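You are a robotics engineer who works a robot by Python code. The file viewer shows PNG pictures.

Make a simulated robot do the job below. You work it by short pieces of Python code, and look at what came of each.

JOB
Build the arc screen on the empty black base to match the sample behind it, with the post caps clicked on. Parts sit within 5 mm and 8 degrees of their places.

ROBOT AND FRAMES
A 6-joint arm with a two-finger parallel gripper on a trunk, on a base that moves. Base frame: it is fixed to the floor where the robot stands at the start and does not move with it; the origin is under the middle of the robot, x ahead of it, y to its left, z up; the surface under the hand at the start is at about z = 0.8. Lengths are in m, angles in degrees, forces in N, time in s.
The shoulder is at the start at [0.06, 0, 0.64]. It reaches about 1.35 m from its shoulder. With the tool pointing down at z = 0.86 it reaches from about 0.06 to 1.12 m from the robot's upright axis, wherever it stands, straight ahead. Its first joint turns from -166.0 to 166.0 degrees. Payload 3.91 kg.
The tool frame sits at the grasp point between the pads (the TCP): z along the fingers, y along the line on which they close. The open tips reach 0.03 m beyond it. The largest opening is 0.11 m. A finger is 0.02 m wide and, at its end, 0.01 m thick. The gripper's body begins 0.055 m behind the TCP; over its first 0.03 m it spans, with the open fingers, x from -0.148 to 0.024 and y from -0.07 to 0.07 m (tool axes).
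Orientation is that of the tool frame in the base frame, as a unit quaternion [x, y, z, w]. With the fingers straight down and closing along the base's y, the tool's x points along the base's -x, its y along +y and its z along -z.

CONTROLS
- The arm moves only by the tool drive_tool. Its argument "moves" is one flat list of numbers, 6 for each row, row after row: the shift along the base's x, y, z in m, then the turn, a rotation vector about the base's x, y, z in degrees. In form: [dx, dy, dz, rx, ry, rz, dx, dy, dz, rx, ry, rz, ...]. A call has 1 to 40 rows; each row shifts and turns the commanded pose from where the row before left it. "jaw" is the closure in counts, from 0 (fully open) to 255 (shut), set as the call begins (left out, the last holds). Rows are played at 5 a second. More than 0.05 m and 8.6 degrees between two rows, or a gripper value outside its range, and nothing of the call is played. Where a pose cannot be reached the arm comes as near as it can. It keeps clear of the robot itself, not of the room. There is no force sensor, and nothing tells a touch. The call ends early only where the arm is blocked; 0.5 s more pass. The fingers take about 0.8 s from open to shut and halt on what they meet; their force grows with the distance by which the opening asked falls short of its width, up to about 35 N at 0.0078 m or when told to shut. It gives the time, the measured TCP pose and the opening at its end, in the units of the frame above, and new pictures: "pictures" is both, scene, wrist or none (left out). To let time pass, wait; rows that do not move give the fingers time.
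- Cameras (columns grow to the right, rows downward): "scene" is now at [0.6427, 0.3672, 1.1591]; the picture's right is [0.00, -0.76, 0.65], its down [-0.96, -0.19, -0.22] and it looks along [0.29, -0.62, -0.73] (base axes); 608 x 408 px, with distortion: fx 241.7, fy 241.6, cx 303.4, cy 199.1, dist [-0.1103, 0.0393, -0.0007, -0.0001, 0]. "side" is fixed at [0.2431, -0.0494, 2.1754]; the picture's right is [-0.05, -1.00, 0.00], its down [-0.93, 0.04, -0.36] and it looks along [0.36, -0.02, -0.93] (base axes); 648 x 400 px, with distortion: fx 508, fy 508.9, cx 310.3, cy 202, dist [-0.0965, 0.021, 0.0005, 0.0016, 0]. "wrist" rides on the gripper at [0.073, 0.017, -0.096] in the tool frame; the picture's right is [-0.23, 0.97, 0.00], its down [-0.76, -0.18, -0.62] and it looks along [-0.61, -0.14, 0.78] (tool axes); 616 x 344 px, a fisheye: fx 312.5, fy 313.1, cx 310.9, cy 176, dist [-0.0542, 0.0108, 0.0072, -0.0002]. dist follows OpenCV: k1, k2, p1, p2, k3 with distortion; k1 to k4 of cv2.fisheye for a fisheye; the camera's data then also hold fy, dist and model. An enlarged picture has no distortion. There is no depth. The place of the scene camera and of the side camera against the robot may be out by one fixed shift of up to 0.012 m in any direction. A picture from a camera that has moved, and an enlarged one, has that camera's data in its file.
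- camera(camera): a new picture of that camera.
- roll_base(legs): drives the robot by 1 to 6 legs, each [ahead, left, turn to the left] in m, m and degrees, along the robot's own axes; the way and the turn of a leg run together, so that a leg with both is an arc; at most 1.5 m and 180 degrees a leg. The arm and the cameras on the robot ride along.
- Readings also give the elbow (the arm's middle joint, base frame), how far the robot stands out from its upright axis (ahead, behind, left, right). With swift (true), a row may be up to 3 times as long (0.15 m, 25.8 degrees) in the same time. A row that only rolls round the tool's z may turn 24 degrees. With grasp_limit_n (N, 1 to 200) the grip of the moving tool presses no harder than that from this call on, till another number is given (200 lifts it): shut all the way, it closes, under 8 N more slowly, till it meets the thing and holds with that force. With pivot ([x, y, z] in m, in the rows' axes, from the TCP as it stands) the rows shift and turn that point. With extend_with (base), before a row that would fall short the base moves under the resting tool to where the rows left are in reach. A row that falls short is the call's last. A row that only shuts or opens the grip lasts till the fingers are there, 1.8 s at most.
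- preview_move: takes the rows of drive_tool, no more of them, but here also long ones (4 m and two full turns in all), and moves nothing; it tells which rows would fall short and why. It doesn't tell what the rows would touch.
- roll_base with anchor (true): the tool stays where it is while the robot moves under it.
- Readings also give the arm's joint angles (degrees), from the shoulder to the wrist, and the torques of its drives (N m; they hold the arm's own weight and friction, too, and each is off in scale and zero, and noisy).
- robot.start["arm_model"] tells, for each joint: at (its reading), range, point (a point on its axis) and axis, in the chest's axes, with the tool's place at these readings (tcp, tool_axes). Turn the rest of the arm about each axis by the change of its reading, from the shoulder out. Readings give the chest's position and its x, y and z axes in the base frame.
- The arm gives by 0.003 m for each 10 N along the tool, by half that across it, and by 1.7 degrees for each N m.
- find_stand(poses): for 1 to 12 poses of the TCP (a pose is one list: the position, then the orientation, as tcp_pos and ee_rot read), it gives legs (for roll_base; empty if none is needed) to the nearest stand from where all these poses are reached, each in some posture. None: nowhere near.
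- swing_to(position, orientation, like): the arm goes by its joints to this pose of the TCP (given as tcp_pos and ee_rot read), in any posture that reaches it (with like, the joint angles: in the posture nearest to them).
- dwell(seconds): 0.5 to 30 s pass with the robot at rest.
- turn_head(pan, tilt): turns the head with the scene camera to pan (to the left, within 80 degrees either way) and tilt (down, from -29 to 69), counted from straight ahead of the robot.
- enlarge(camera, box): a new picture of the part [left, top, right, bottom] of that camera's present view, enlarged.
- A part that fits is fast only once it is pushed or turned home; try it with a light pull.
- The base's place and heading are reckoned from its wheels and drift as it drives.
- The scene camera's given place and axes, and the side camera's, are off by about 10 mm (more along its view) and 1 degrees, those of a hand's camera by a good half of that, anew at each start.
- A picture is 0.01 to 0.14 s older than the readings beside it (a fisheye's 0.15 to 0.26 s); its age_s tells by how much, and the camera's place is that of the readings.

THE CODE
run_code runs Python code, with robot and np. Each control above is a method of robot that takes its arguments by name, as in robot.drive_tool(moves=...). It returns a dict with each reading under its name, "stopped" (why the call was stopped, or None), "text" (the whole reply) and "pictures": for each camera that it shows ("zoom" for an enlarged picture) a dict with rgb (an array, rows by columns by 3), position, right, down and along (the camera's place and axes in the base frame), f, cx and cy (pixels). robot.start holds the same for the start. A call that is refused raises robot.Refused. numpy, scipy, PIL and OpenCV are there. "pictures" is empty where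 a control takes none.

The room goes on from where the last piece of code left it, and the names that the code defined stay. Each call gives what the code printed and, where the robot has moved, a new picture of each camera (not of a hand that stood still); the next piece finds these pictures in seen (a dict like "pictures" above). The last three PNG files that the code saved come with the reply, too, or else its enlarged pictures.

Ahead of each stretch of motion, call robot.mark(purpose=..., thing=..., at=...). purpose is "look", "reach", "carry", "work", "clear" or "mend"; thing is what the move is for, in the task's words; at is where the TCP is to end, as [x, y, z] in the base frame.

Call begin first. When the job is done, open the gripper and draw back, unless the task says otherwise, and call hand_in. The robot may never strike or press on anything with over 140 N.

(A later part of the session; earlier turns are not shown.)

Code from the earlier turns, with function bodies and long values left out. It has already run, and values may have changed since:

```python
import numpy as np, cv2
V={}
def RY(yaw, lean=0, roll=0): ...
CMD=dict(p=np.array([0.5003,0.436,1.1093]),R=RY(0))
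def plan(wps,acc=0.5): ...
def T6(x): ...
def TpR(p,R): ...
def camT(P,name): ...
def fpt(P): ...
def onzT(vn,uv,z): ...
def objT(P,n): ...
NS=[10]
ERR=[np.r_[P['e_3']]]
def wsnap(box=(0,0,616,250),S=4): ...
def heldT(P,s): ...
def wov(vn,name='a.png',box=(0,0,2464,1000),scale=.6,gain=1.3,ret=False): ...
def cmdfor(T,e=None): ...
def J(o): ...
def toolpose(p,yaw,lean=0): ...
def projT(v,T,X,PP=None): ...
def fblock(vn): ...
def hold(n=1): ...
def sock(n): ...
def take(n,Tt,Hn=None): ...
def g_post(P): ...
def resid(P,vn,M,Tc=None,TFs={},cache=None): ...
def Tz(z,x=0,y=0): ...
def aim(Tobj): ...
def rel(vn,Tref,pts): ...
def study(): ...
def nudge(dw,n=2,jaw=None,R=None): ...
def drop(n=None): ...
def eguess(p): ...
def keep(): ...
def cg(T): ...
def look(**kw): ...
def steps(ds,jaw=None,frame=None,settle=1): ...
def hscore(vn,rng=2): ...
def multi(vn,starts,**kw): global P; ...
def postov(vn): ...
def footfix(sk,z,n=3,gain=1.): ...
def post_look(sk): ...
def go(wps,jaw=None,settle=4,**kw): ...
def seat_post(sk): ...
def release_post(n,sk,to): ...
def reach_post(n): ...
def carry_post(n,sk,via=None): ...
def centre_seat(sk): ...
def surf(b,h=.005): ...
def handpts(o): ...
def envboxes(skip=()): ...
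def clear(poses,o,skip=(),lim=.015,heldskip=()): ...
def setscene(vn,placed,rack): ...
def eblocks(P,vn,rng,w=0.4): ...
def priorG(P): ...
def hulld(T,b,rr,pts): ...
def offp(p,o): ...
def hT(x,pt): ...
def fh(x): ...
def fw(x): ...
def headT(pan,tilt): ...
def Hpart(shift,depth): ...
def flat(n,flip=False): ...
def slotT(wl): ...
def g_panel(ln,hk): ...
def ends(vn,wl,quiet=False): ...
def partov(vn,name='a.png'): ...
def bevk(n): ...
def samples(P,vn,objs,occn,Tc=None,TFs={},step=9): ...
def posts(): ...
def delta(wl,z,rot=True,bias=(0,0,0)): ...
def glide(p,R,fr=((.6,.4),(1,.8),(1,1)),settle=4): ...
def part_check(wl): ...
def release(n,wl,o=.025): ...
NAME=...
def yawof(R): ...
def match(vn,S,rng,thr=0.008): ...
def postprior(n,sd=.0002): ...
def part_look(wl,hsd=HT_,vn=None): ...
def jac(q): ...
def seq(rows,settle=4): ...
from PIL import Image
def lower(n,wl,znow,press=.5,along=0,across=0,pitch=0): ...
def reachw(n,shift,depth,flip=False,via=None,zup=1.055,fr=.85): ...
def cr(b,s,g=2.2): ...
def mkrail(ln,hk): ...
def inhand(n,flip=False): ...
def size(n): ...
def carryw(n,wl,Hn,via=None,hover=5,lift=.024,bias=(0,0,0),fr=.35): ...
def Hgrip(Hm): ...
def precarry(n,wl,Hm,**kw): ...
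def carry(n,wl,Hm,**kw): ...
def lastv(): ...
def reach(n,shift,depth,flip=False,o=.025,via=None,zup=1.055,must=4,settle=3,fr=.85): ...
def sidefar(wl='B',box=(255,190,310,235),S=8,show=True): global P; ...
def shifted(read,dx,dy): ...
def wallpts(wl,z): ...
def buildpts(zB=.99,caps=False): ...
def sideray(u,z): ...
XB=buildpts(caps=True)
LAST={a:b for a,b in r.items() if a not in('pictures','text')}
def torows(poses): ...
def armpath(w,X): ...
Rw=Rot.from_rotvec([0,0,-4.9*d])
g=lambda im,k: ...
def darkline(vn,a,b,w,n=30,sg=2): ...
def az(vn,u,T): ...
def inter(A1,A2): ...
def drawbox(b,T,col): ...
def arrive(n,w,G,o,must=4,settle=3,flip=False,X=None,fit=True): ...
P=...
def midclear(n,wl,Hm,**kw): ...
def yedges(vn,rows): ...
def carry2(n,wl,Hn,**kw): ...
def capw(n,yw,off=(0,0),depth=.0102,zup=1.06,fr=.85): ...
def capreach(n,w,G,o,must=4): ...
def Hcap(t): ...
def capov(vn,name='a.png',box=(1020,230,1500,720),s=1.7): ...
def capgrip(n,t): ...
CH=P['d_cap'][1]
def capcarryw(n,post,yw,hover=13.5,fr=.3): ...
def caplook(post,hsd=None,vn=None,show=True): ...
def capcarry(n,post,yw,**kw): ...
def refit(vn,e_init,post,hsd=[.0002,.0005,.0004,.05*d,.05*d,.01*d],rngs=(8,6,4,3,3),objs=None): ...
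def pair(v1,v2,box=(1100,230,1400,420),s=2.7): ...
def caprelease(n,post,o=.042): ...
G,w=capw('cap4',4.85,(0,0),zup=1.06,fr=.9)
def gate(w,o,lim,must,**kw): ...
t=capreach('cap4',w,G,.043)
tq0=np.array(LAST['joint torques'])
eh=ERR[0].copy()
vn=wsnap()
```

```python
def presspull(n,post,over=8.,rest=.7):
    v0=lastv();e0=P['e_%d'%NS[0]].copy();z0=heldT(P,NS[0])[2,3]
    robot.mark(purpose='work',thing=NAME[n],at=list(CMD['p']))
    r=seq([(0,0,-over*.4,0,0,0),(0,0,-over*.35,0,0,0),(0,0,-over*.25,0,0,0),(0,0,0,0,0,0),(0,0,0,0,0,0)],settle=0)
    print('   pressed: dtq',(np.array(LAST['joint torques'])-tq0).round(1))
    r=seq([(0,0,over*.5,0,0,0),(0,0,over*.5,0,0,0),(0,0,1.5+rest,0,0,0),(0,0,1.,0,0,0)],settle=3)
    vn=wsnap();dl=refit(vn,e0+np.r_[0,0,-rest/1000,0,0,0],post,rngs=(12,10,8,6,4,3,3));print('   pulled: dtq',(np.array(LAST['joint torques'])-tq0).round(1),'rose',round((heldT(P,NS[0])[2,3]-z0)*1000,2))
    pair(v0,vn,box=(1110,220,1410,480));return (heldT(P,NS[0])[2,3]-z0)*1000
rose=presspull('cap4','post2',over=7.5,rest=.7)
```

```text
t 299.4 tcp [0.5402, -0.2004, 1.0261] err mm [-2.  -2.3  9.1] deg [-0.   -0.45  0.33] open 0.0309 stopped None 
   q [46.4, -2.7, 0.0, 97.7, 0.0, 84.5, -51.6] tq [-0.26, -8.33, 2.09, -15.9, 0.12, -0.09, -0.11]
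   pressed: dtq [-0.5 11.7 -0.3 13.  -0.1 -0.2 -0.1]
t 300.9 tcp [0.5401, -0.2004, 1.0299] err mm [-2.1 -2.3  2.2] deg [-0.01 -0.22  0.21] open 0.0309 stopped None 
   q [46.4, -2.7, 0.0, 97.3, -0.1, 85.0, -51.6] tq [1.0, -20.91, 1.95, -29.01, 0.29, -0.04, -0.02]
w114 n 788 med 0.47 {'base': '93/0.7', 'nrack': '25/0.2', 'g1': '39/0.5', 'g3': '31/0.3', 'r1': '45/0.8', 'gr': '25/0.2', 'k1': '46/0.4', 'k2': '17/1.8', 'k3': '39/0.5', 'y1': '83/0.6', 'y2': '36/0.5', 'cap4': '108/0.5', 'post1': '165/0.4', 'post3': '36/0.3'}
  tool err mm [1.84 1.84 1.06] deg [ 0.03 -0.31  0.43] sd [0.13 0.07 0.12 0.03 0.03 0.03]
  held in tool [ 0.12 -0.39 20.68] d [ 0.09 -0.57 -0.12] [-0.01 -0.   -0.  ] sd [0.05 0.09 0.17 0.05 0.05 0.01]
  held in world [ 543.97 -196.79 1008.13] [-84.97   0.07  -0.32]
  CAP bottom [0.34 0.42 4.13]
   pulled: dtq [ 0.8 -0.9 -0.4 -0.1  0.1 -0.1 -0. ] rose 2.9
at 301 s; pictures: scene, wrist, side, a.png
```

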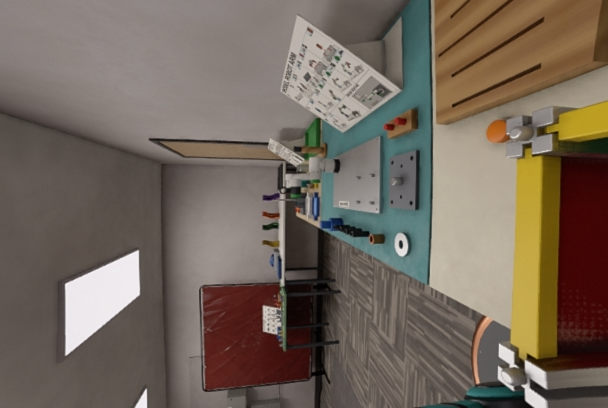

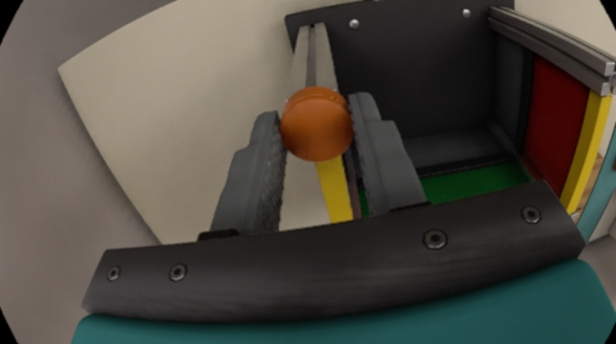

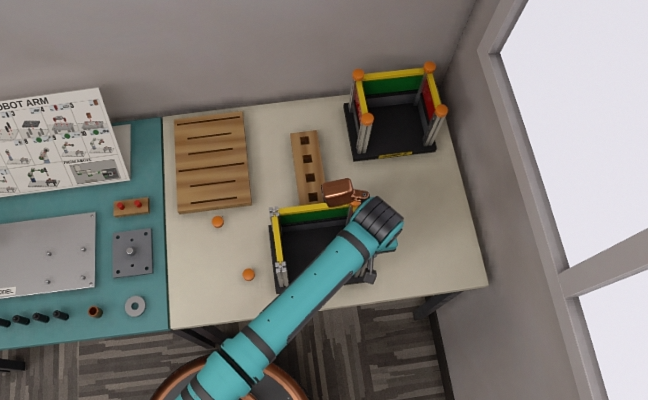

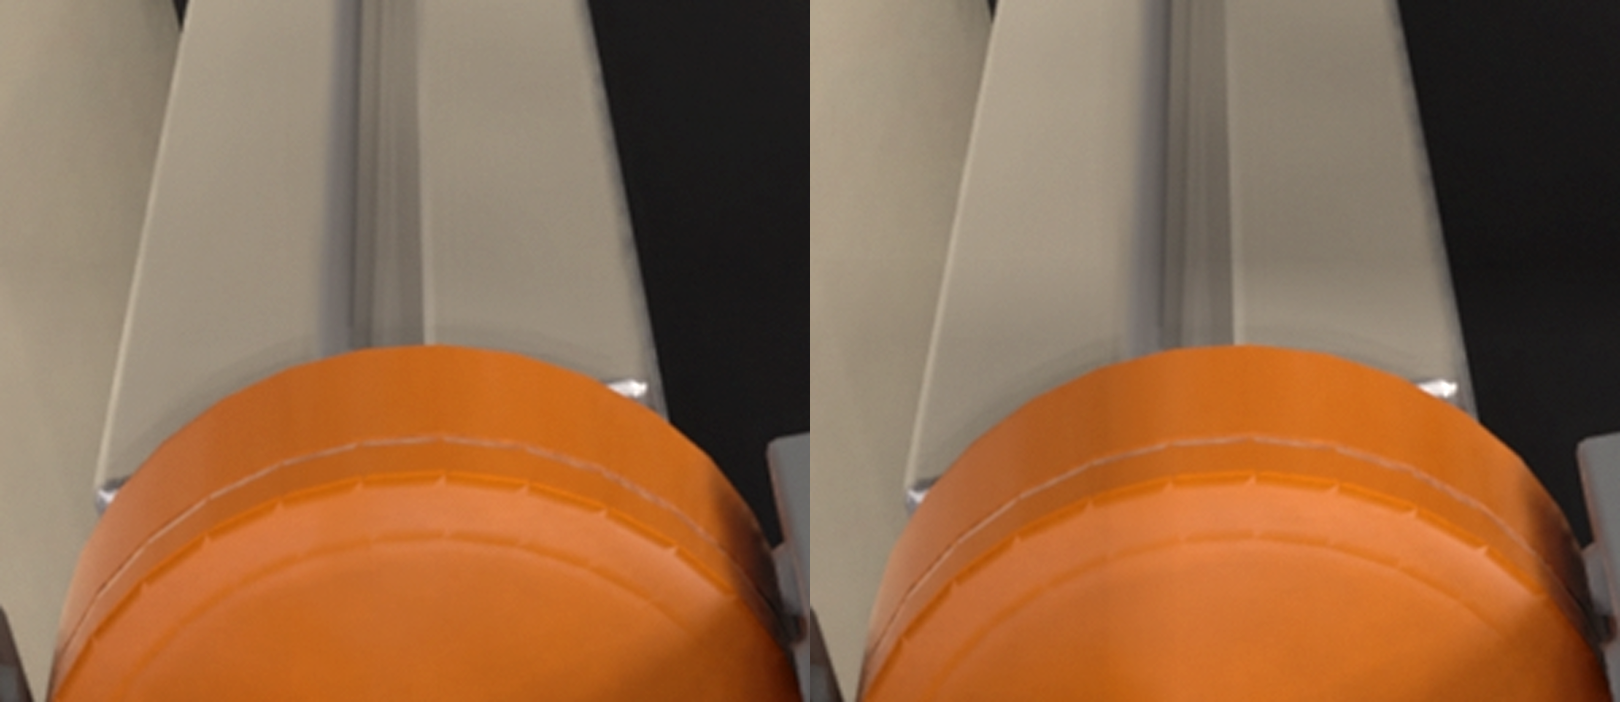

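```python
def reseat(n,post,rose,extra=.9,lat=(0,0)):
    e0=P['e_%d'%NS[0]].copy()
    r=seq([(lat[0],lat[1],-rose*.7,0,0,0),(0,0,-rose*.3-extra,0,0,0)],settle=2)
    vn=wsnap();dl=refit(vn,e0+np.r_[0,0,extra/1000,0,0,0],post,rngs=(12,10,8,6,4,3,3));print('   seated: dtq',(np.array(LAST['joint torques'])-tq0).round(1));capov(vn,box=(1020,60,1500,680),s=1.2)
    assert dl[2]<1.7,dl
    caprelease(n,post)
reseat('cap4','post2',rose,lat=(-.3,-.3))
G,w=capw('cap1',4.85,(0,0),zup=1.065,fr=.9)
def capw2(n,yw,off=(0,0),depth=.0102,zup=1.062,fr=.85):
    t=P['o_'+n][:3]+Rw.inv().apply(np.r_[off,0])/1000+[0,0,.03-depth];G=TpR(t,RY(yw));c=cg(G);p0=CMD['p']
    mid=np.r_[p0[:2]+(c['p'][:2]-p0[:2])*fr,zup+.005]
    return G,[dict(p=np.r_[p0[:2],max(zup,p0[2]+.03)],b=.018,v=.18),dict(p=mid,R=c['R'],b=.05),dict(p=c['p']+[0,0,.10],b=.05),dict(c,v=.11)]
G,w=capw2('cap1',4.85)
print(len(plan(w)),clear(plan(w),.046,lim=.03,skip=()));armpath(w,XB)
```

```text
t 301.8 tcp [0.5396, -0.2011, 1.0266] err mm [-2.3 -2.7  2.7] deg [ 0.11 -0.33  0.21] open 0.0309 stopped None 
   q [46.5, -2.6, 0.0, 97.6, 0.0, 84.8, -51.7] tq [1.24, -18.74, 1.78, -27.02, 0.15, -0.11, -0.01]
w115 n 775 med 0.46 {'base': '93/0.6', 'nrack': '23/1.1', 'g1': '39/0.4', 'g3': '31/0.2', 'r1': '45/0.9', 'gr': '24/0.2', 'k1': '47/0.4', 'k2': '18/1.5', 'k3': '36/0.3', 'y1': '79/0.5', 'y2': '36/0.5', 'cap4': '107/0.5', 'post1': '163/0.4', 'post3': '34/0.3'}
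  tool err mm [1.96 1.89 2.  ] deg [ 0.06 -0.36  0.42] sd [0.13 0.08 0.13 0.03 0.03 0.03]
  held in tool [ 0.11 -0.4  20.71] d [ 0.1  -0.56 -0.15] [-0.01 -0.   -0.  ] sd [0.05 0.09 0.17 0.05 0.05 0.01]
  held in world [ 543.82 -197.03 1005.24] [-84.98   0.12  -0.29]
  CAP bottom [0.2  0.18 1.24]
   seated: dtq [ 1.   1.2 -0.6  1.9 -0.  -0.2 -0. ]
t 302.6 tcp [0.5387, -0.2019, 1.0254] err mm [-3.2 -3.5  1.5] deg [ 0.22 -0.21  0.33] open 0.042 stopped None 
   q [46.5, -2.6, 0.0, 97.7, 0.0, 84.7, -51.7] tq [0.69, -19.98, 1.99, -28.41, 0.16, 0.03, -0.09]
18 {'fing-post2': (10.1, 0.0), 'fing-cap4': (4.8, 0.0), 'fing-r2': (27.1, 0.0), 'fing-y2': (16.5, 0.0), 'fing-cap1': (6.0, 1.0), 'fing-nrack': (29.7, 0.97), 'fing-table': (2.2, 1.0)}
   arm clear: build 117 at 17/18, table edge 194 q end [  3.   1.  -0. 115.  -0.  64.  -7.]
at 303 s; pictures: scene, wrist, side, a.png
```

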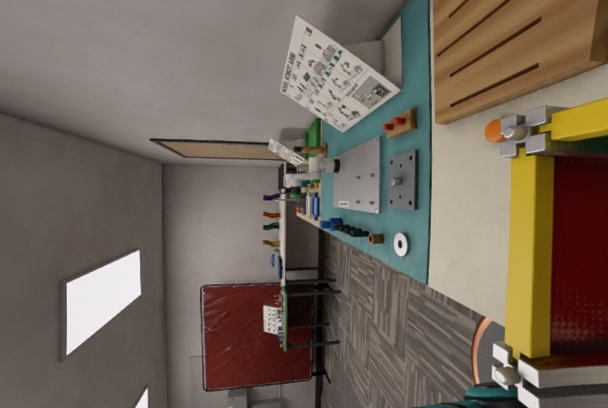

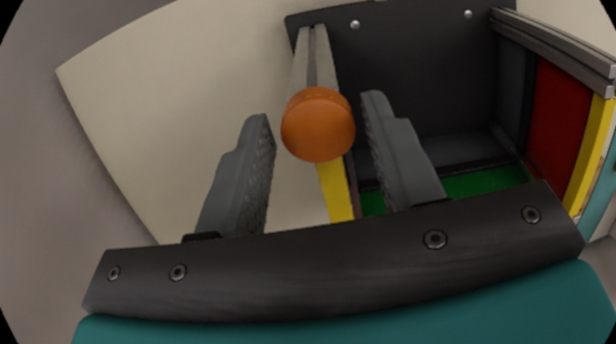

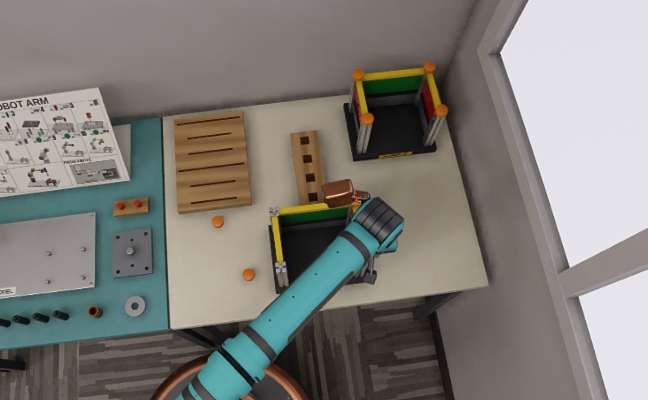

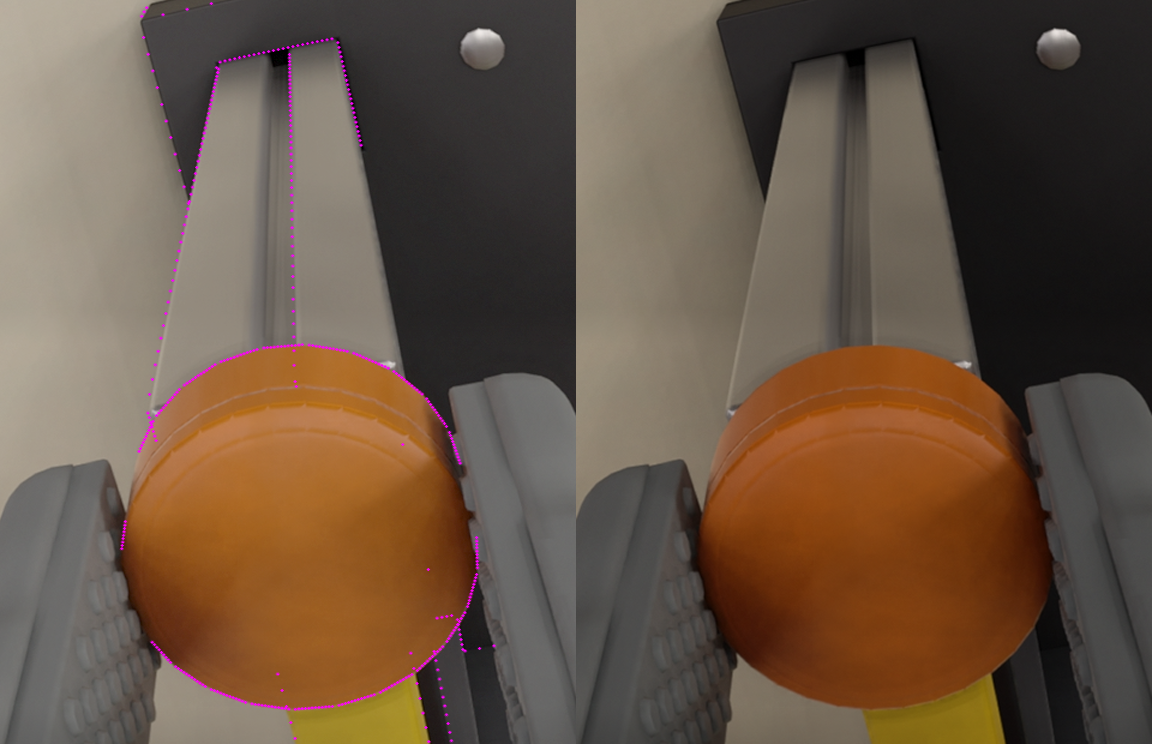

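```python
t=capreach('cap1',w,G,.048)
```

```text
clear {'fing-post2': (11.1, 0.0), 'fing-cap4': (5.8, 0.0), 'fing-table': (2.2, 1.0)}
   arm clear: build 117 at 17/18, table edge 194 q end [  3.   1.  -0. 115.  -0.  64.  -7.]
t 307.4 tcp [0.7086, 0.1824, 0.832] err mm [-1.9 -1.2  1.6] deg [ 0.12 -0.22  0.11] open 0.0478 stopped None 
   q [3.2, -0.1, 0.0, 115.7, 0.1, 64.1, -8.4] tq [0.79, -21.51, 2.45, -26.63, 0.14, -0.2, -0.11]
w116 n 277 med 0.33 {'base': '88/0.4', 'prack': '59/0.2', 'nrack': '44/0.5', 'cap1': '74/0.4', 'post3': '12/0.1'}
  tool err mm [0.58 2.45 0.62] deg [ 0.3  -0.3   0.32] sd [0.11 0.22 0.09 0.06 0.09 0.05]
o_cap1 [710.71 183.36 810.91] [0. 0. 0.]
   cap top in tool [ 0.68 -2.72 20.06]
at 307 s; pictures: scene, wrist, side, a.png
```

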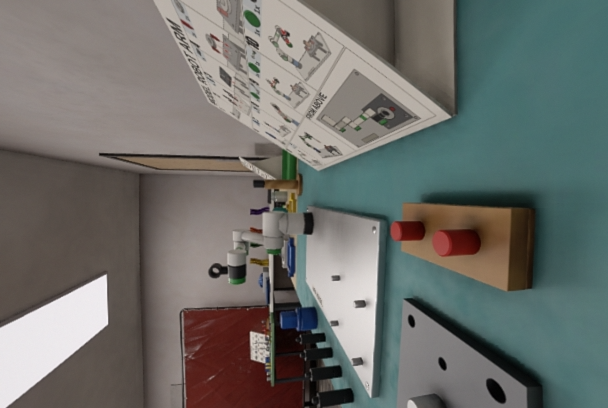

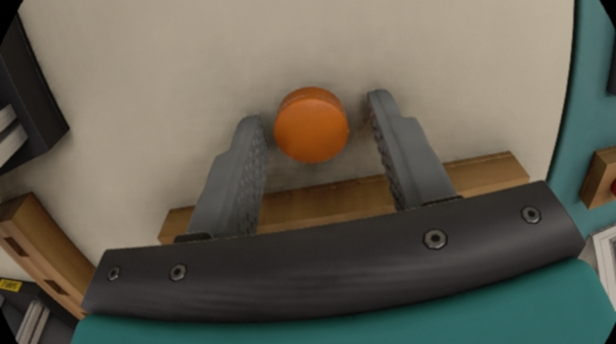

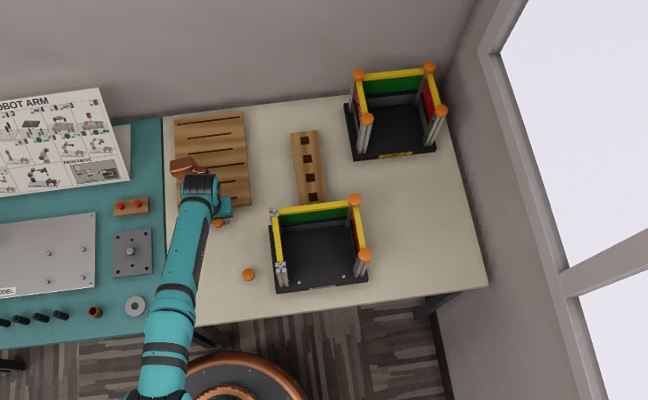

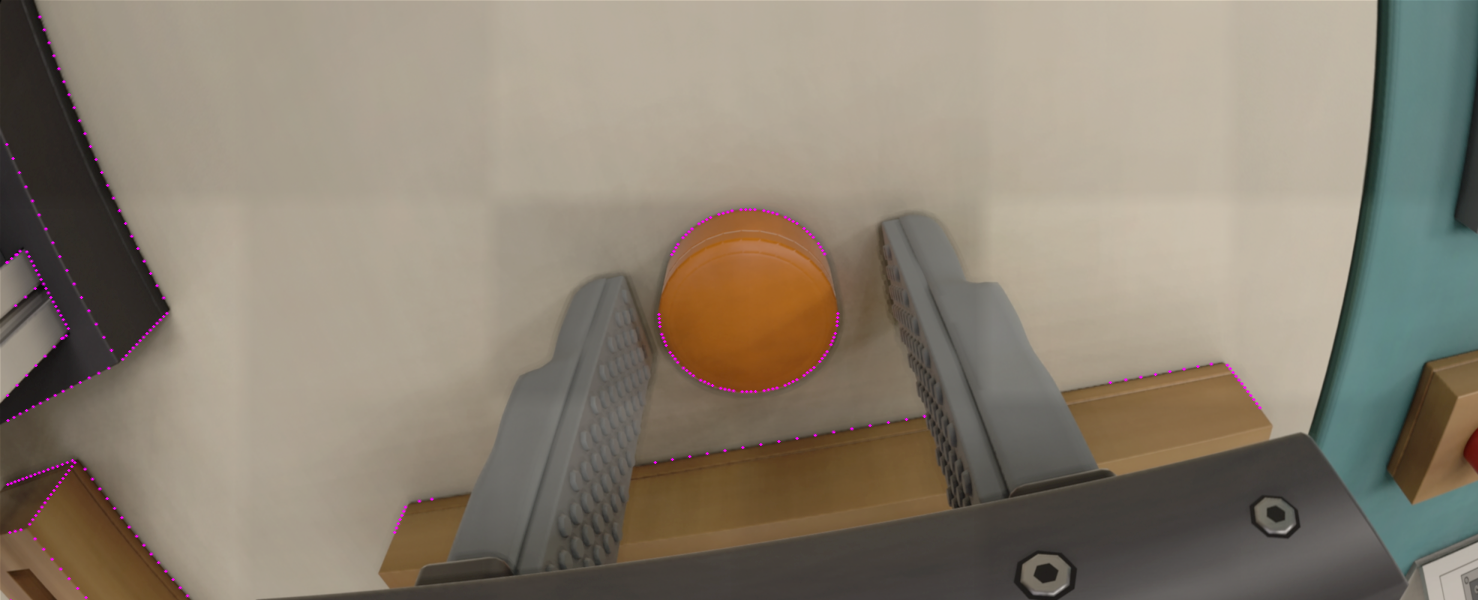

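```python
def capcarryw(n,post,yw,hover=13.5,fr=.3):
    Th=P['H0']@T6(P['h']);R=RY(yw);t=objT(P,post)[:3,3]+[0,0,CH+hover/1000]-R.apply(Th[:3,3]);c=cg(TpR(t,R));p0=CMD['p'];y0=yawof(CMD['R'])
    zc=c['p'][2]+.025;near=c['p']+[0,0,.025];mid=np.r_[p0[:2]+(c['p'][:2]-p0[:2])*fr,zc+.004]
    return c,[dict(p=p0+[0,0,.02],v=.08),dict(p=np.r_[p0[:2],zc-.11],b=.04,v=.2),dict(p=mid,R=c['R'],b=.04),dict(p=near,b=.013,v=.14),dict(c,v=.03)]
keep();capgrip('cap1',t)
dl=capcarry('cap1','post3',4.85,fr=.3)
```

```text
t 308.2 tcp [0.7104, 0.1804, 0.8316] err mm [-0.1 -3.2  1.2] deg [ 0.23 -0.1   0.11] open 0.0309 stopped None 
   q [3.3, 0.0, 0.0, 115.6, 0.1, 64.2, -8.5] tq [0.97, -20.83, 2.21, -26.33, 0.24, -0.17, -0.11]
w117 n 322 med 0.34 {'base': '88/0.3', 'prack': '58/0.4', 'nrack': '52/0.3', 'g1': '1/0.9', 'cap1': '110/0.4', 'post3': '13/0.2'}
  tool err mm [0.41 1.51 0.45] deg [ 0.36 -0.31  0.36] sd [0.1  0.16 0.1  0.05 0.07 0.04]
  held in tool [ 0.39 -0.45 19.74] d [0.15 0.29 0.32] [ 0. -0. -0.] sd [0.04 0.09 0.15 0.05 0.05 0.01]
  held in world [710.63 184.73 811.06] [-84.82   0.34   0.22]
   on the way {'fing-table': (2.3, 0.0)}
Traceback (most recent call last):
  File "code171", line 6, in <module>
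    dl=capcarry('cap1','post3',4.85,fr=.3)
  File "code158", line 21, in capcarry
    cl=clear(ps[:k+1],.031,lim=.025,heldskip=('table',));print('   on the way',cl);assert min(v[0] for k_,v in cl.items() if 'table' not in k_)>5
                                                                                          ~~~^^^^^^^^^^^^^^^^^^^^^^^^^^^^^^^^^^^^^^^^^^^^^^^^^^
ValueError: min() iterable argument is empty
at 308 s; pictures: scene, wrist, side, a.png
```

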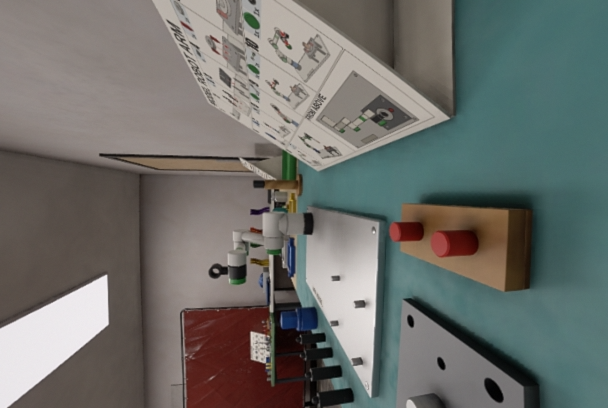

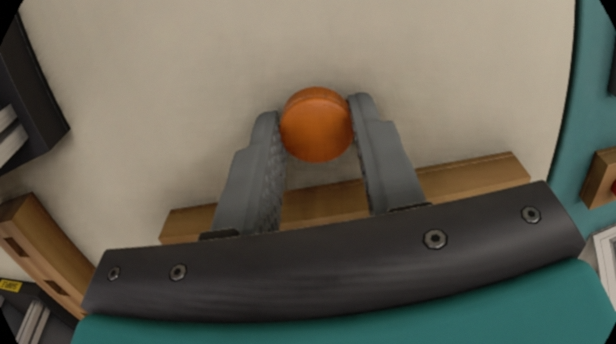

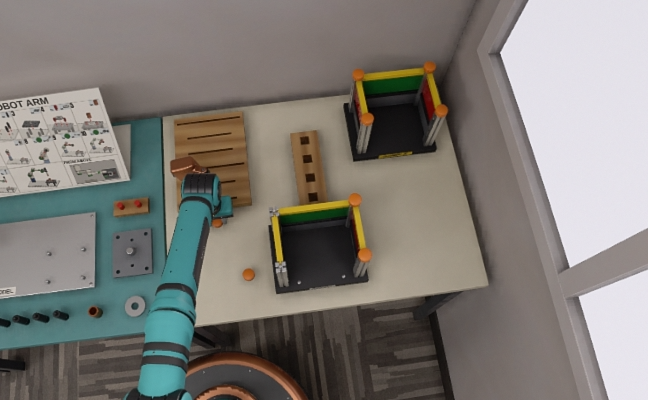

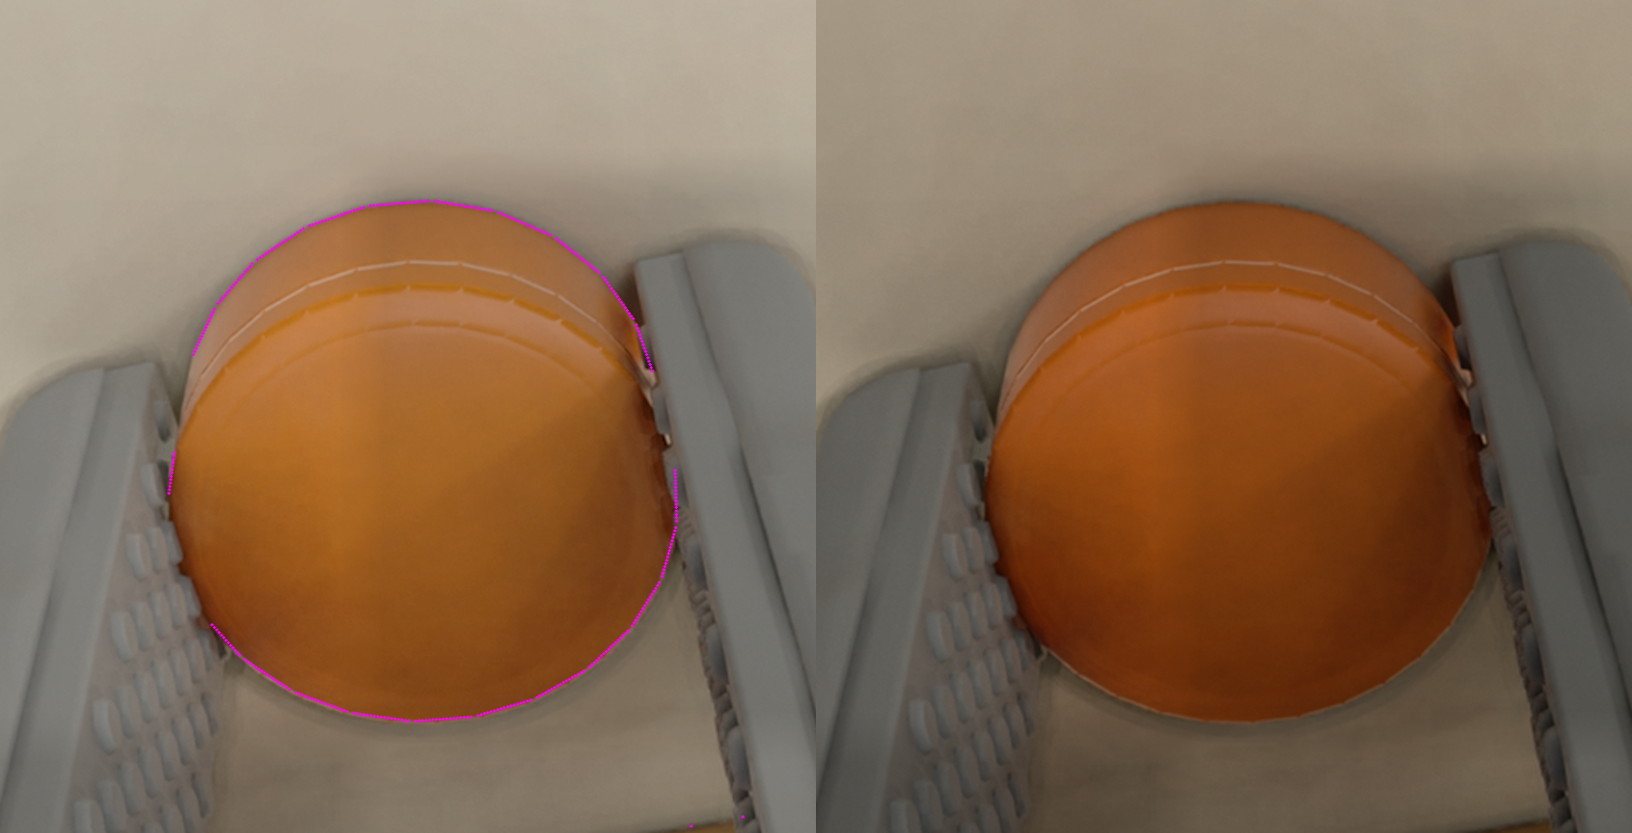

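```python
def capcarry(n,post,yw,**kw):
    c,w=capcarryw(n,post,yw,**kw);ps=plan(w);k=max(i for i,(p,_) in enumerate(ps) if np.linalg.norm(p[:2]-c['p'][:2])>.012)
    cl=clear(ps[:k+1],.031,lim=.025,heldskip=('table',));print('   on the way',cl);assert min([v[0] for k_,v in cl.items() if 'table' not in k_],default=99)>5
    gate(w,.031,.012,1.5,heldskip=('table',));a_,t_=armpath(w,XB);assert a_>.02 and t_>.015
    robot.mark(purpose='carry',thing=NAME[n],at=list(c['p']-[0,0,.0135]))
    r=go(w,settle=3);ERR[0]=eguess(CMD['p']);return caplook(post)
dl=capcarry('cap1','post3',4.85,fr=.3)
```

```text
on the way {'fing-table': (2.3, 0.0)}
   clear {'fing-table': (2.3, 0.0), 'held-post3': (2.8, 1.0)}
   arm clear: build 120 at 0/15, table edge 194 q end [ 21.  -4.  -0.  98.  -0.  86. -26.]
t 311.9 tcp [0.6648, 0.0107, 1.0371] err mm [-1.5 -3.8  0.5] deg [ 0.24 -0.15  0.15] open 0.0309 stopped None 
   q [21.4, -4.1, 0.0, 97.8, 0.1, 86.0, -26.6] tq [-0.26, -18.24, 1.83, -27.62, 0.2, -0.2, -0.03]
w118 n 1098 med 0.42 {'base': '35/0.4', 'sbase': '110/0.3', 'prack': '43/0.3', 'nrack': '124/0.4', 'cap3': '23/1.0', 'g2': '37/0.5', 'g3': '45/1.2', 'r1': '1/2.6', 'r2': '48/0.3', 'gr': '48/0.4', 'k1': '13/0.9', 'k2': '50/0.3', 'k3': '52/0.4', 'y1': '55/1.6', 'y2': '99/0.3', 'y3': '105/0.2', 'cap1': '110/0.4', 'post2': '24/1.5', 'post4': '76/1.0'}
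  tool err mm [ 1.83 -0.02  0.99] deg [ 0.33 -0.23  0.3 ] sd [0.05 0.05 0.07 0.01 0.02 0.01]
  held in tool [ 0.39 -0.45 19.56] d [0.15 0.29 0.5 ] [0. 0. 0.] sd [0.04 0.08 0.13 0.05 0.05 0.01]
  held in world [ 667.83   14.03 1018.03] [-84.92   0.21   0.19]
  CAP bottom against post top (base axes, mm) [ 1.68  0.43 14.03] tq -18.24 -27.62
  post edges (right+/down+, mm): [('x', 25, 3, -0.12), ('x', 36, 7, -0.19), ('x', 43, 5, -0.16)]
at 312 s; pictures: scene, wrist, side, a.png
```

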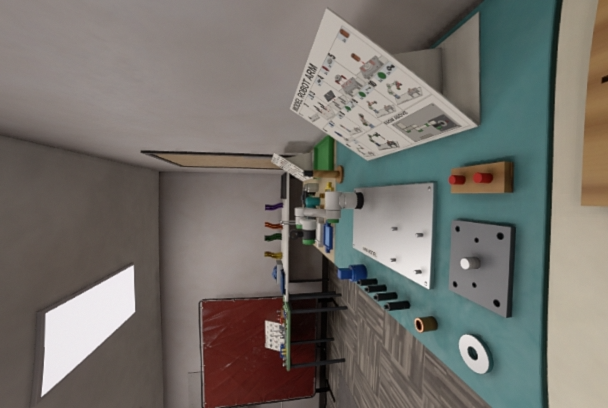

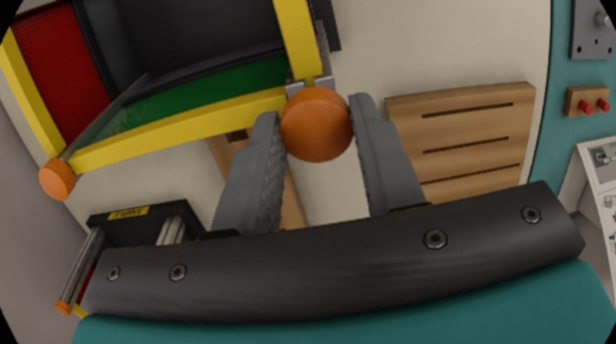

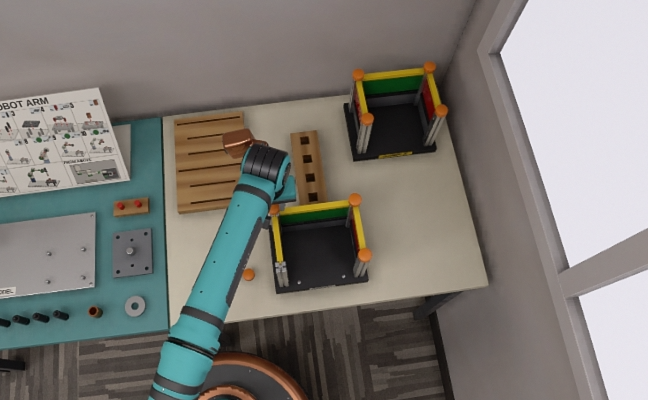

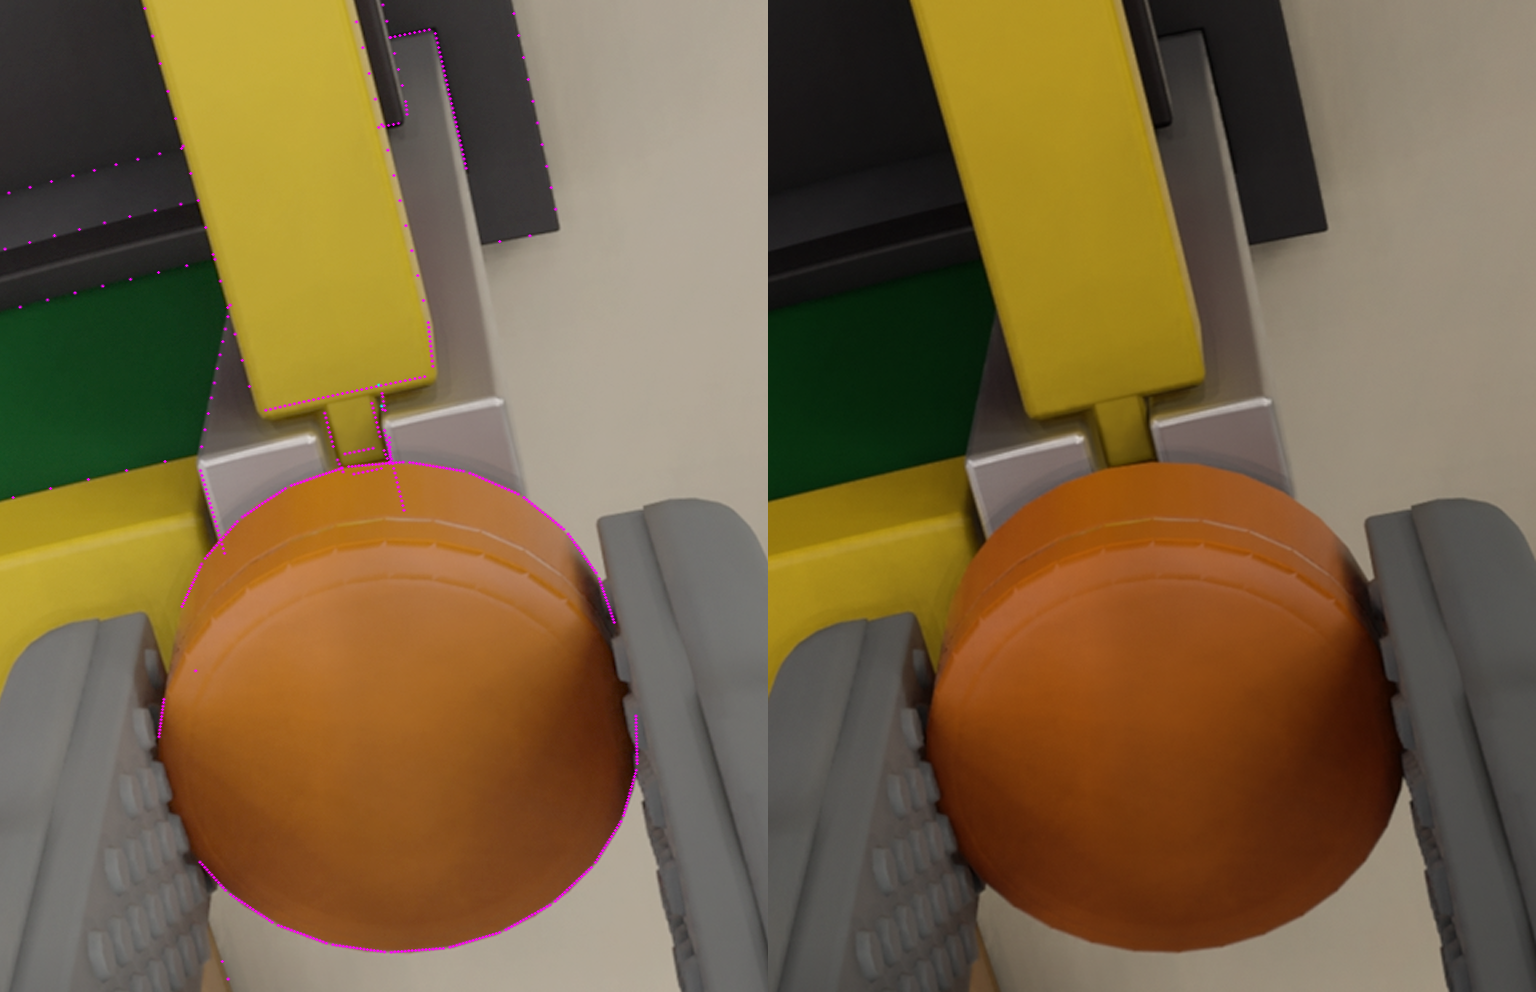

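```python
vn=lastv()
Tp=objT(P,'post3'); Tc=camT(P,vn)
# picture corners (in a.png px) -> full px
for (u,v) in [(199,461),(314,435),(386,422),(502,398)]:
    px=(1020+u/1.6,60+v/1.6)
    try:
        q=onzT(vn,Tc,px,Tp[2,3])
        print((np.linalg.inv(Tp)@np.r_[q,1])[:3]*1000)
    except Exception as e: print(e)
```

```text
onzT() takes 3 positional arguments but 4 were given
onzT() takes 3 positional arguments but 4 were given
onzT() takes 3 positional arguments but 4 were given
onzT() takes 3 positional arguments but 4 were given
at 312 s; pictures: none, as the robot has not moved
```

```python
q=onzT(vn,np.array([(1020+u/1.6,60+v/1.6) for u,v in [(199,461),(314,435),(386,422),(502,398)]]),Tp[2,3])
print(((np.linalg.inv(Tp)@np.c_[q,np.ones(4)].T).T[:,:3]*1000).round(2), P['d_post'])
```

```text
[[-11.76 -11.92  -0.01]
 [-11.8   -2.96  -0.01]
 [-11.63   2.53  -0.01]
 [-11.7   11.4   -0.02]] [0.012  0.0024 0.005 ]
at 312 s; pictures: none, as the robot has not moved
```

```python
tq0=np.array(LAST['joint torques']); eh=ERR[0].copy()
robot.mark(purpose='carry',thing=NAME['cap1'],at=list(CMD['p']+[-.0013,-.0005,-.0128]))
r=seq([(-1.3,-.5,-1,0,0,0),(0,0,-1.5,0,0,0),(0,0,-3.5,0,0,0),(0,0,-4,0,0,0),(0,0,-2.8,0,0,0)],settle=3)
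print('dtq',(np.array(LAST['joint torques'])-tq0).round(1))
vn=wsnap(); dl=refit(vn,eh,'post3',rngs=(12,10,8,6,4,3,3)); capov(vn,box=(1020,60,1500,680),s=1.6)
```

```text
t 313.6 tcp [0.6634, 0.0091, 1.0257] err mm [-1.6 -4.9  1.9] deg [ 0.24 -0.15  0.15] open 0.0309 stopped None 
   q [21.5, -4.3, 0.0, 99.3, 0.2, 84.8, -26.7] tq [0.87, -16.85, 2.04, -25.75, 0.1, 0.02, -0.11]
dtq [ 1.1  1.4  0.2  1.9 -0.1  0.2 -0.1]
w119 n 1076 med 0.51 {'base': '37/0.4', 'sbase': '107/0.6', 'prack': '35/0.4', 'nrack': '121/0.5', 'cap3': '27/1.4', 'g2': '39/0.6', 'g3': '44/1.1', 'r2': '49/0.5', 'gr': '47/0.2', 'k1': '15/1.7', 'k2': '58/0.8', 'k3': '53/0.8', 'y1': '46/1.2', 'y2': '85/0.3', 'y3': '105/0.4', 'cap1': '110/0.3', 'post2': '25/0.1', 'post4': '73/1.5'}
  tool err mm [1.04 0.19 1.73] deg [ 0.39 -0.21  0.34] sd [0.06 0.05 0.07 0.02 0.02 0.01]
  held in tool [ 0.5  -0.44 19.38] d [0.14 0.18 0.68] [0. 0. 0.] sd [0.04 0.09 0.15 0.05 0.05 0.01]
  held in world [ 665.63   13.77 1006.14] [-84.88   0.2    0.25]
  CAP bottom [-0.53  0.18  2.14]
at 314 s; pictures: scene, wrist, side, a.png
```

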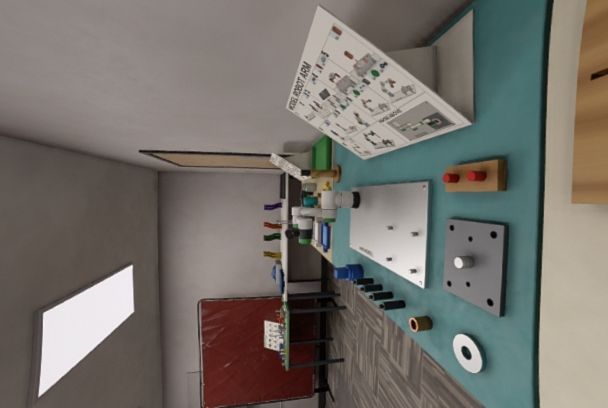

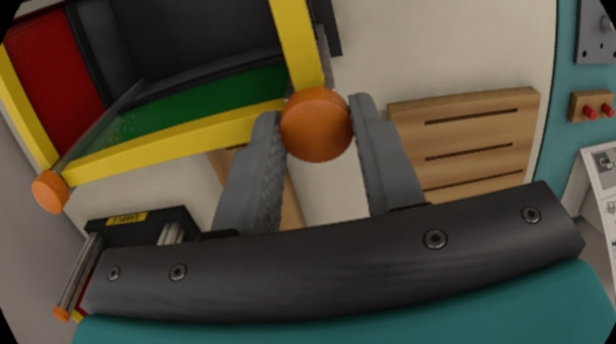

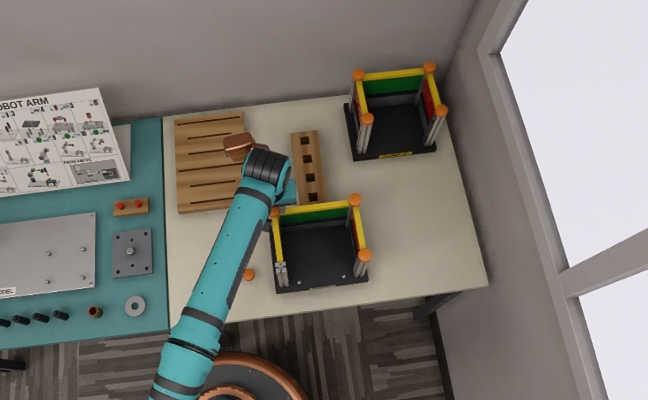

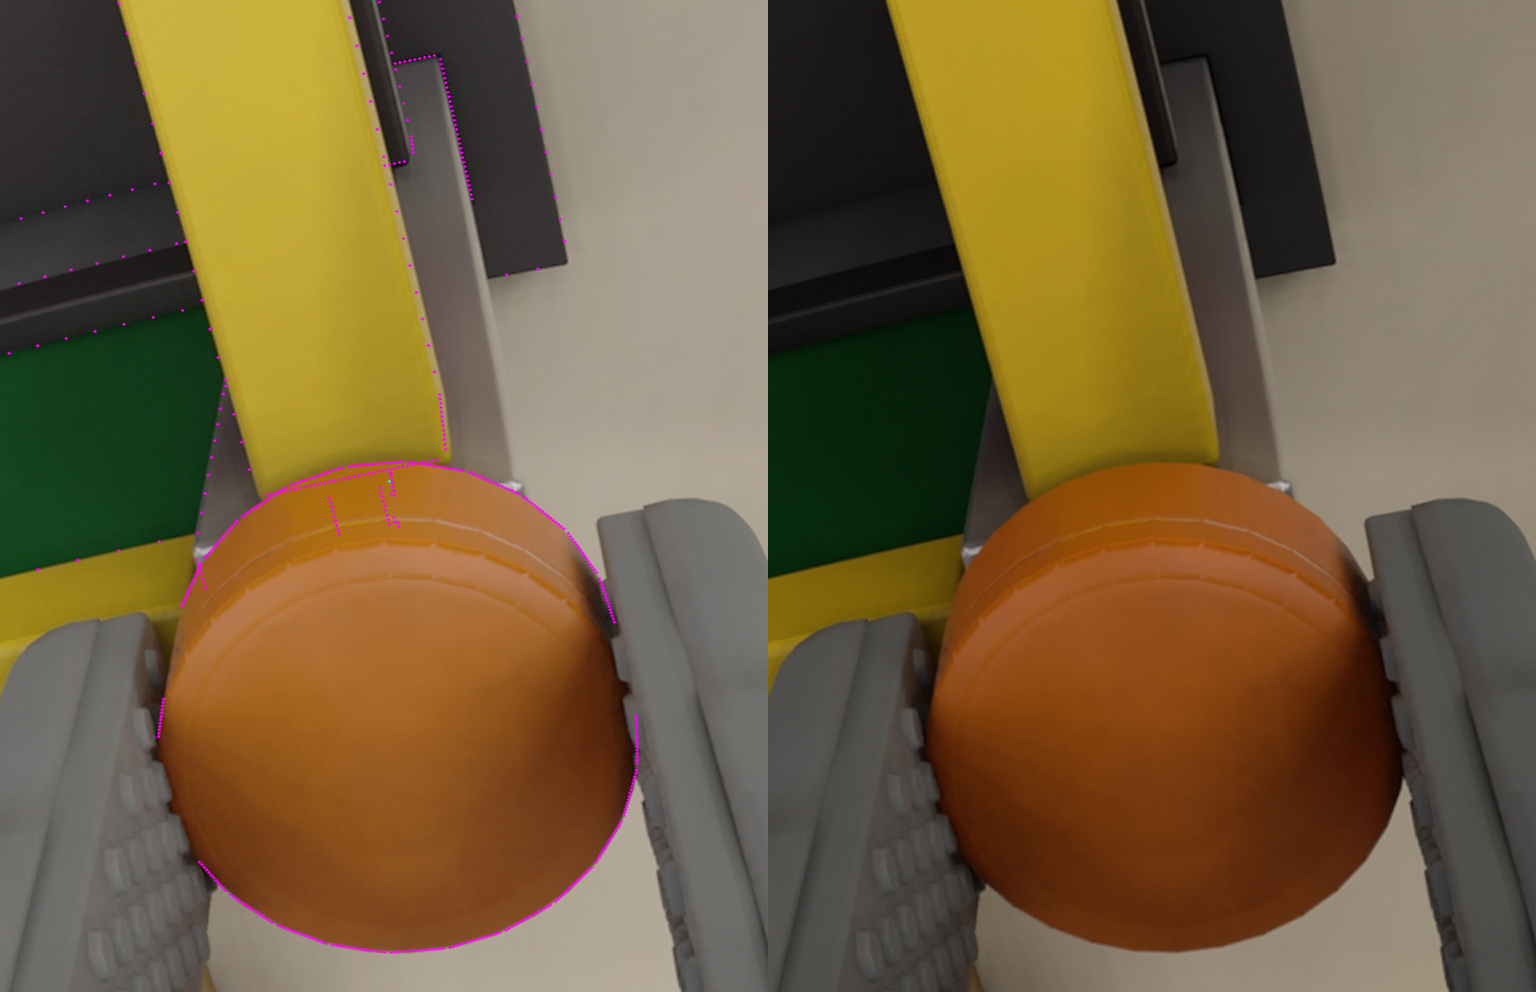

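```python
rose=presspull('cap1','post3',over=7.7,rest=.7)
```

```text
t 314.7 tcp [0.6639, 0.0105, 1.0263] err mm [-1.1 -3.5 10.2] deg [ 0.02 -0.27  0.15] open 0.0309 stopped None 
   q [21.4, -4.2, 0.0, 99.3, 0.0, 84.5, -26.5] tq [-0.51, -8.9, 2.62, -17.73, 0.5, -0.12, 0.01]
   pressed: dtq [-0.2  9.3  0.8  9.9  0.3  0.1  0. ]
t 316.2 tcp [0.6629, 0.0104, 1.027] err mm [-2.1 -3.6  0. ] deg [ 0.02 -0.16  0.15] open 0.0309 stopped None 
   q [21.4, -4.2, 0.0, 99.1, 0.0, 84.9, -26.6] tq [0.17, -19.35, 1.99, -28.86, 0.42, 0.02, -0.06]
w120 n 1089 med 0.50 {'base': '37/0.6', 'sbase': '108/0.4', 'prack': '37/0.4', 'nrack': '122/0.6', 'cap3': '29/1.2', 'g2': '39/0.4', 'g3': '44/1.2', 'r2': '49/0.3', 'gr': '47/0.7', 'k1': '14/1.7', 'k2': '53/0.6', 'k3': '53/0.1', 'y1': '56/1.2', 'y2': '85/0.6', 'y3': '105/0.3', 'cap1': '110/0.3', 'post2': '26/1.0', 'post4': '75/0.9'}
  tool err mm [ 1.51 -0.09 -0.24] deg [ 0.34 -0.29  0.37] sd [0.06 0.05 0.09 0.02 0.02 0.01]
  held in tool [ 0.53 -0.43 19.33] d [0.13 0.16 0.73] [0. 0. 0.] sd [0.04 0.09 0.15 0.05 0.05 0.01]
  held in world [ 666.1    13.47 1007.42] [-84.85   0.28   0.2 ]
  CAP bottom [-0.05 -0.14  3.42]
   pulled: dtq [ 0.4 -1.1  0.2 -1.2  0.2  0.2 -0. ] rose 1.28
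at 316 s; pictures: scene, wrist, side, a.png
```

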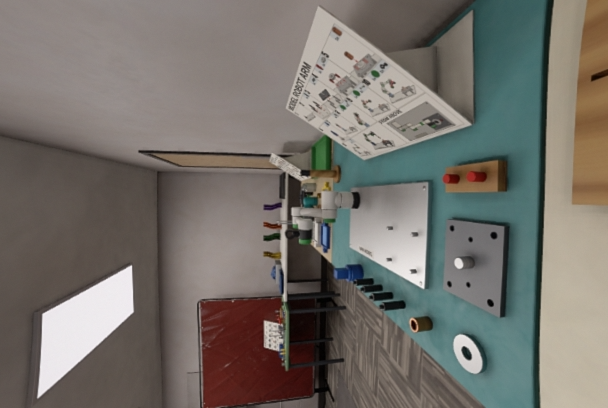

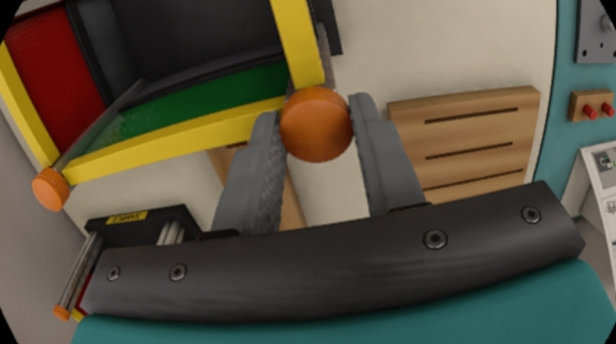

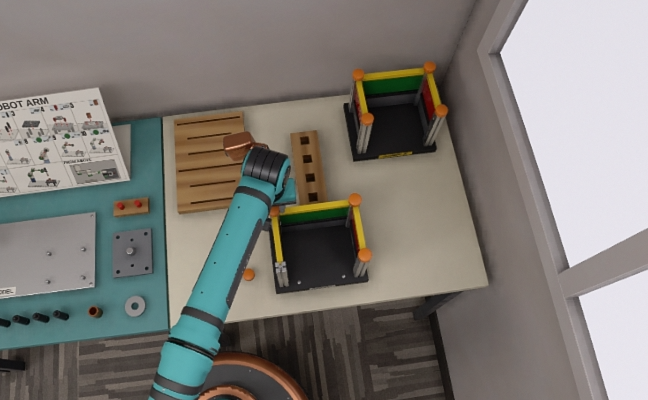

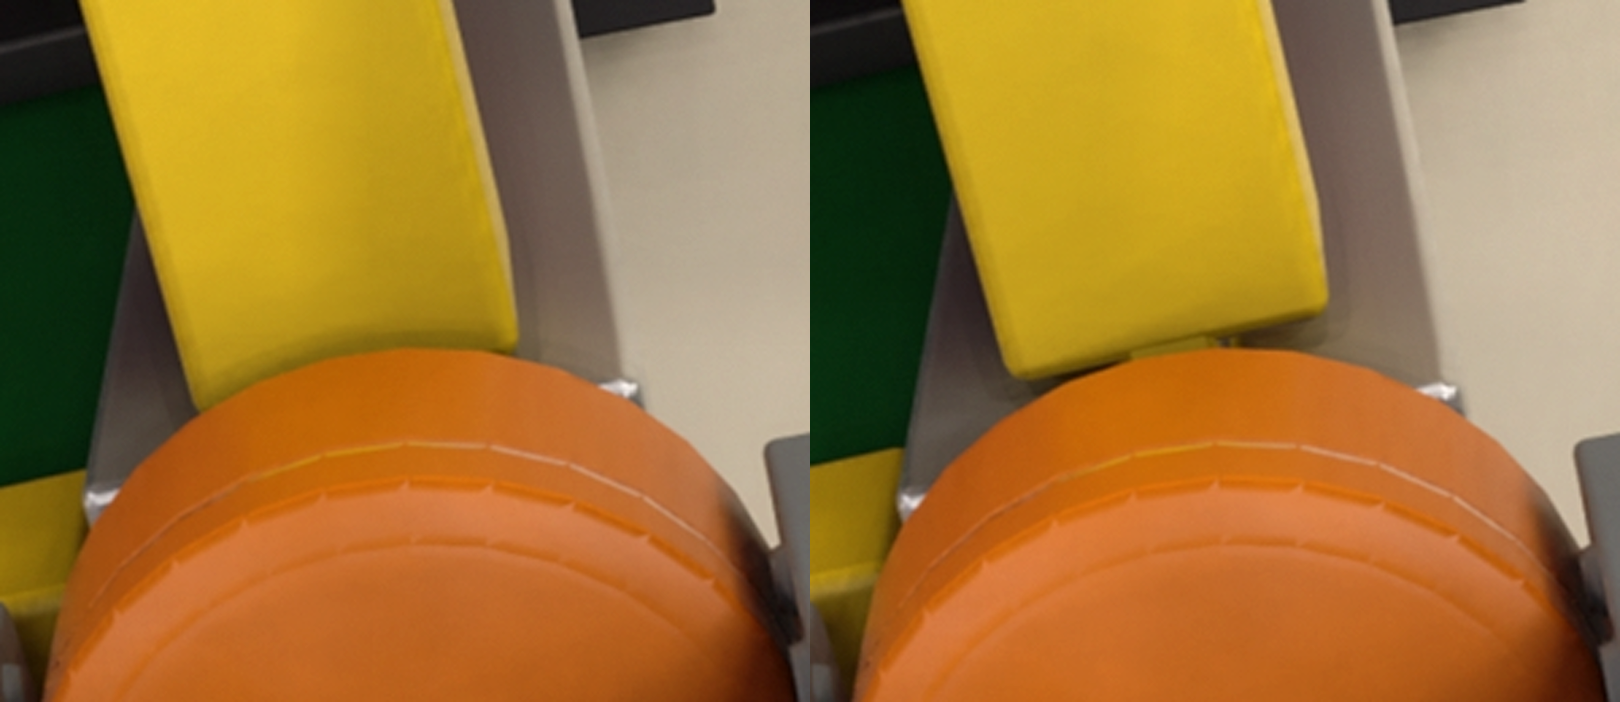

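```python
ks=[k for k in V if k.startswith('w1') and len(k)==4 and V[k].get('rgb') is not None]
print(ks)
ims=[]
for k in ks[-14:]:
    im=V[k]['rgb'][220:480,1110:1410].copy()
    im=cv2.resize(im,(390,338),interpolation=cv2.INTER_CUBIC)
    cv2.putText(im,k,(5,20),0,.7,(255,0,255),2);ims.append(im)
while len(ims)%4: ims.append(np.zeros_like(ims[0]))
Image.fromarray(np.vstack([np.hstack(ims[i:i+4]) for i in range(0,len(ims),4)])).save('a.png')
```

```text
['w100', 'w101', 'w102', 'w103', 'w104', 'w105', 'w106', 'w107', 'w108', 'w109', 'w110', 'w111', 'w112', 'w113', 'w114', 'w115', 'w116', 'w117', 'w118', 'w119', 'w120']
at 316 s; pictures: a.png
```

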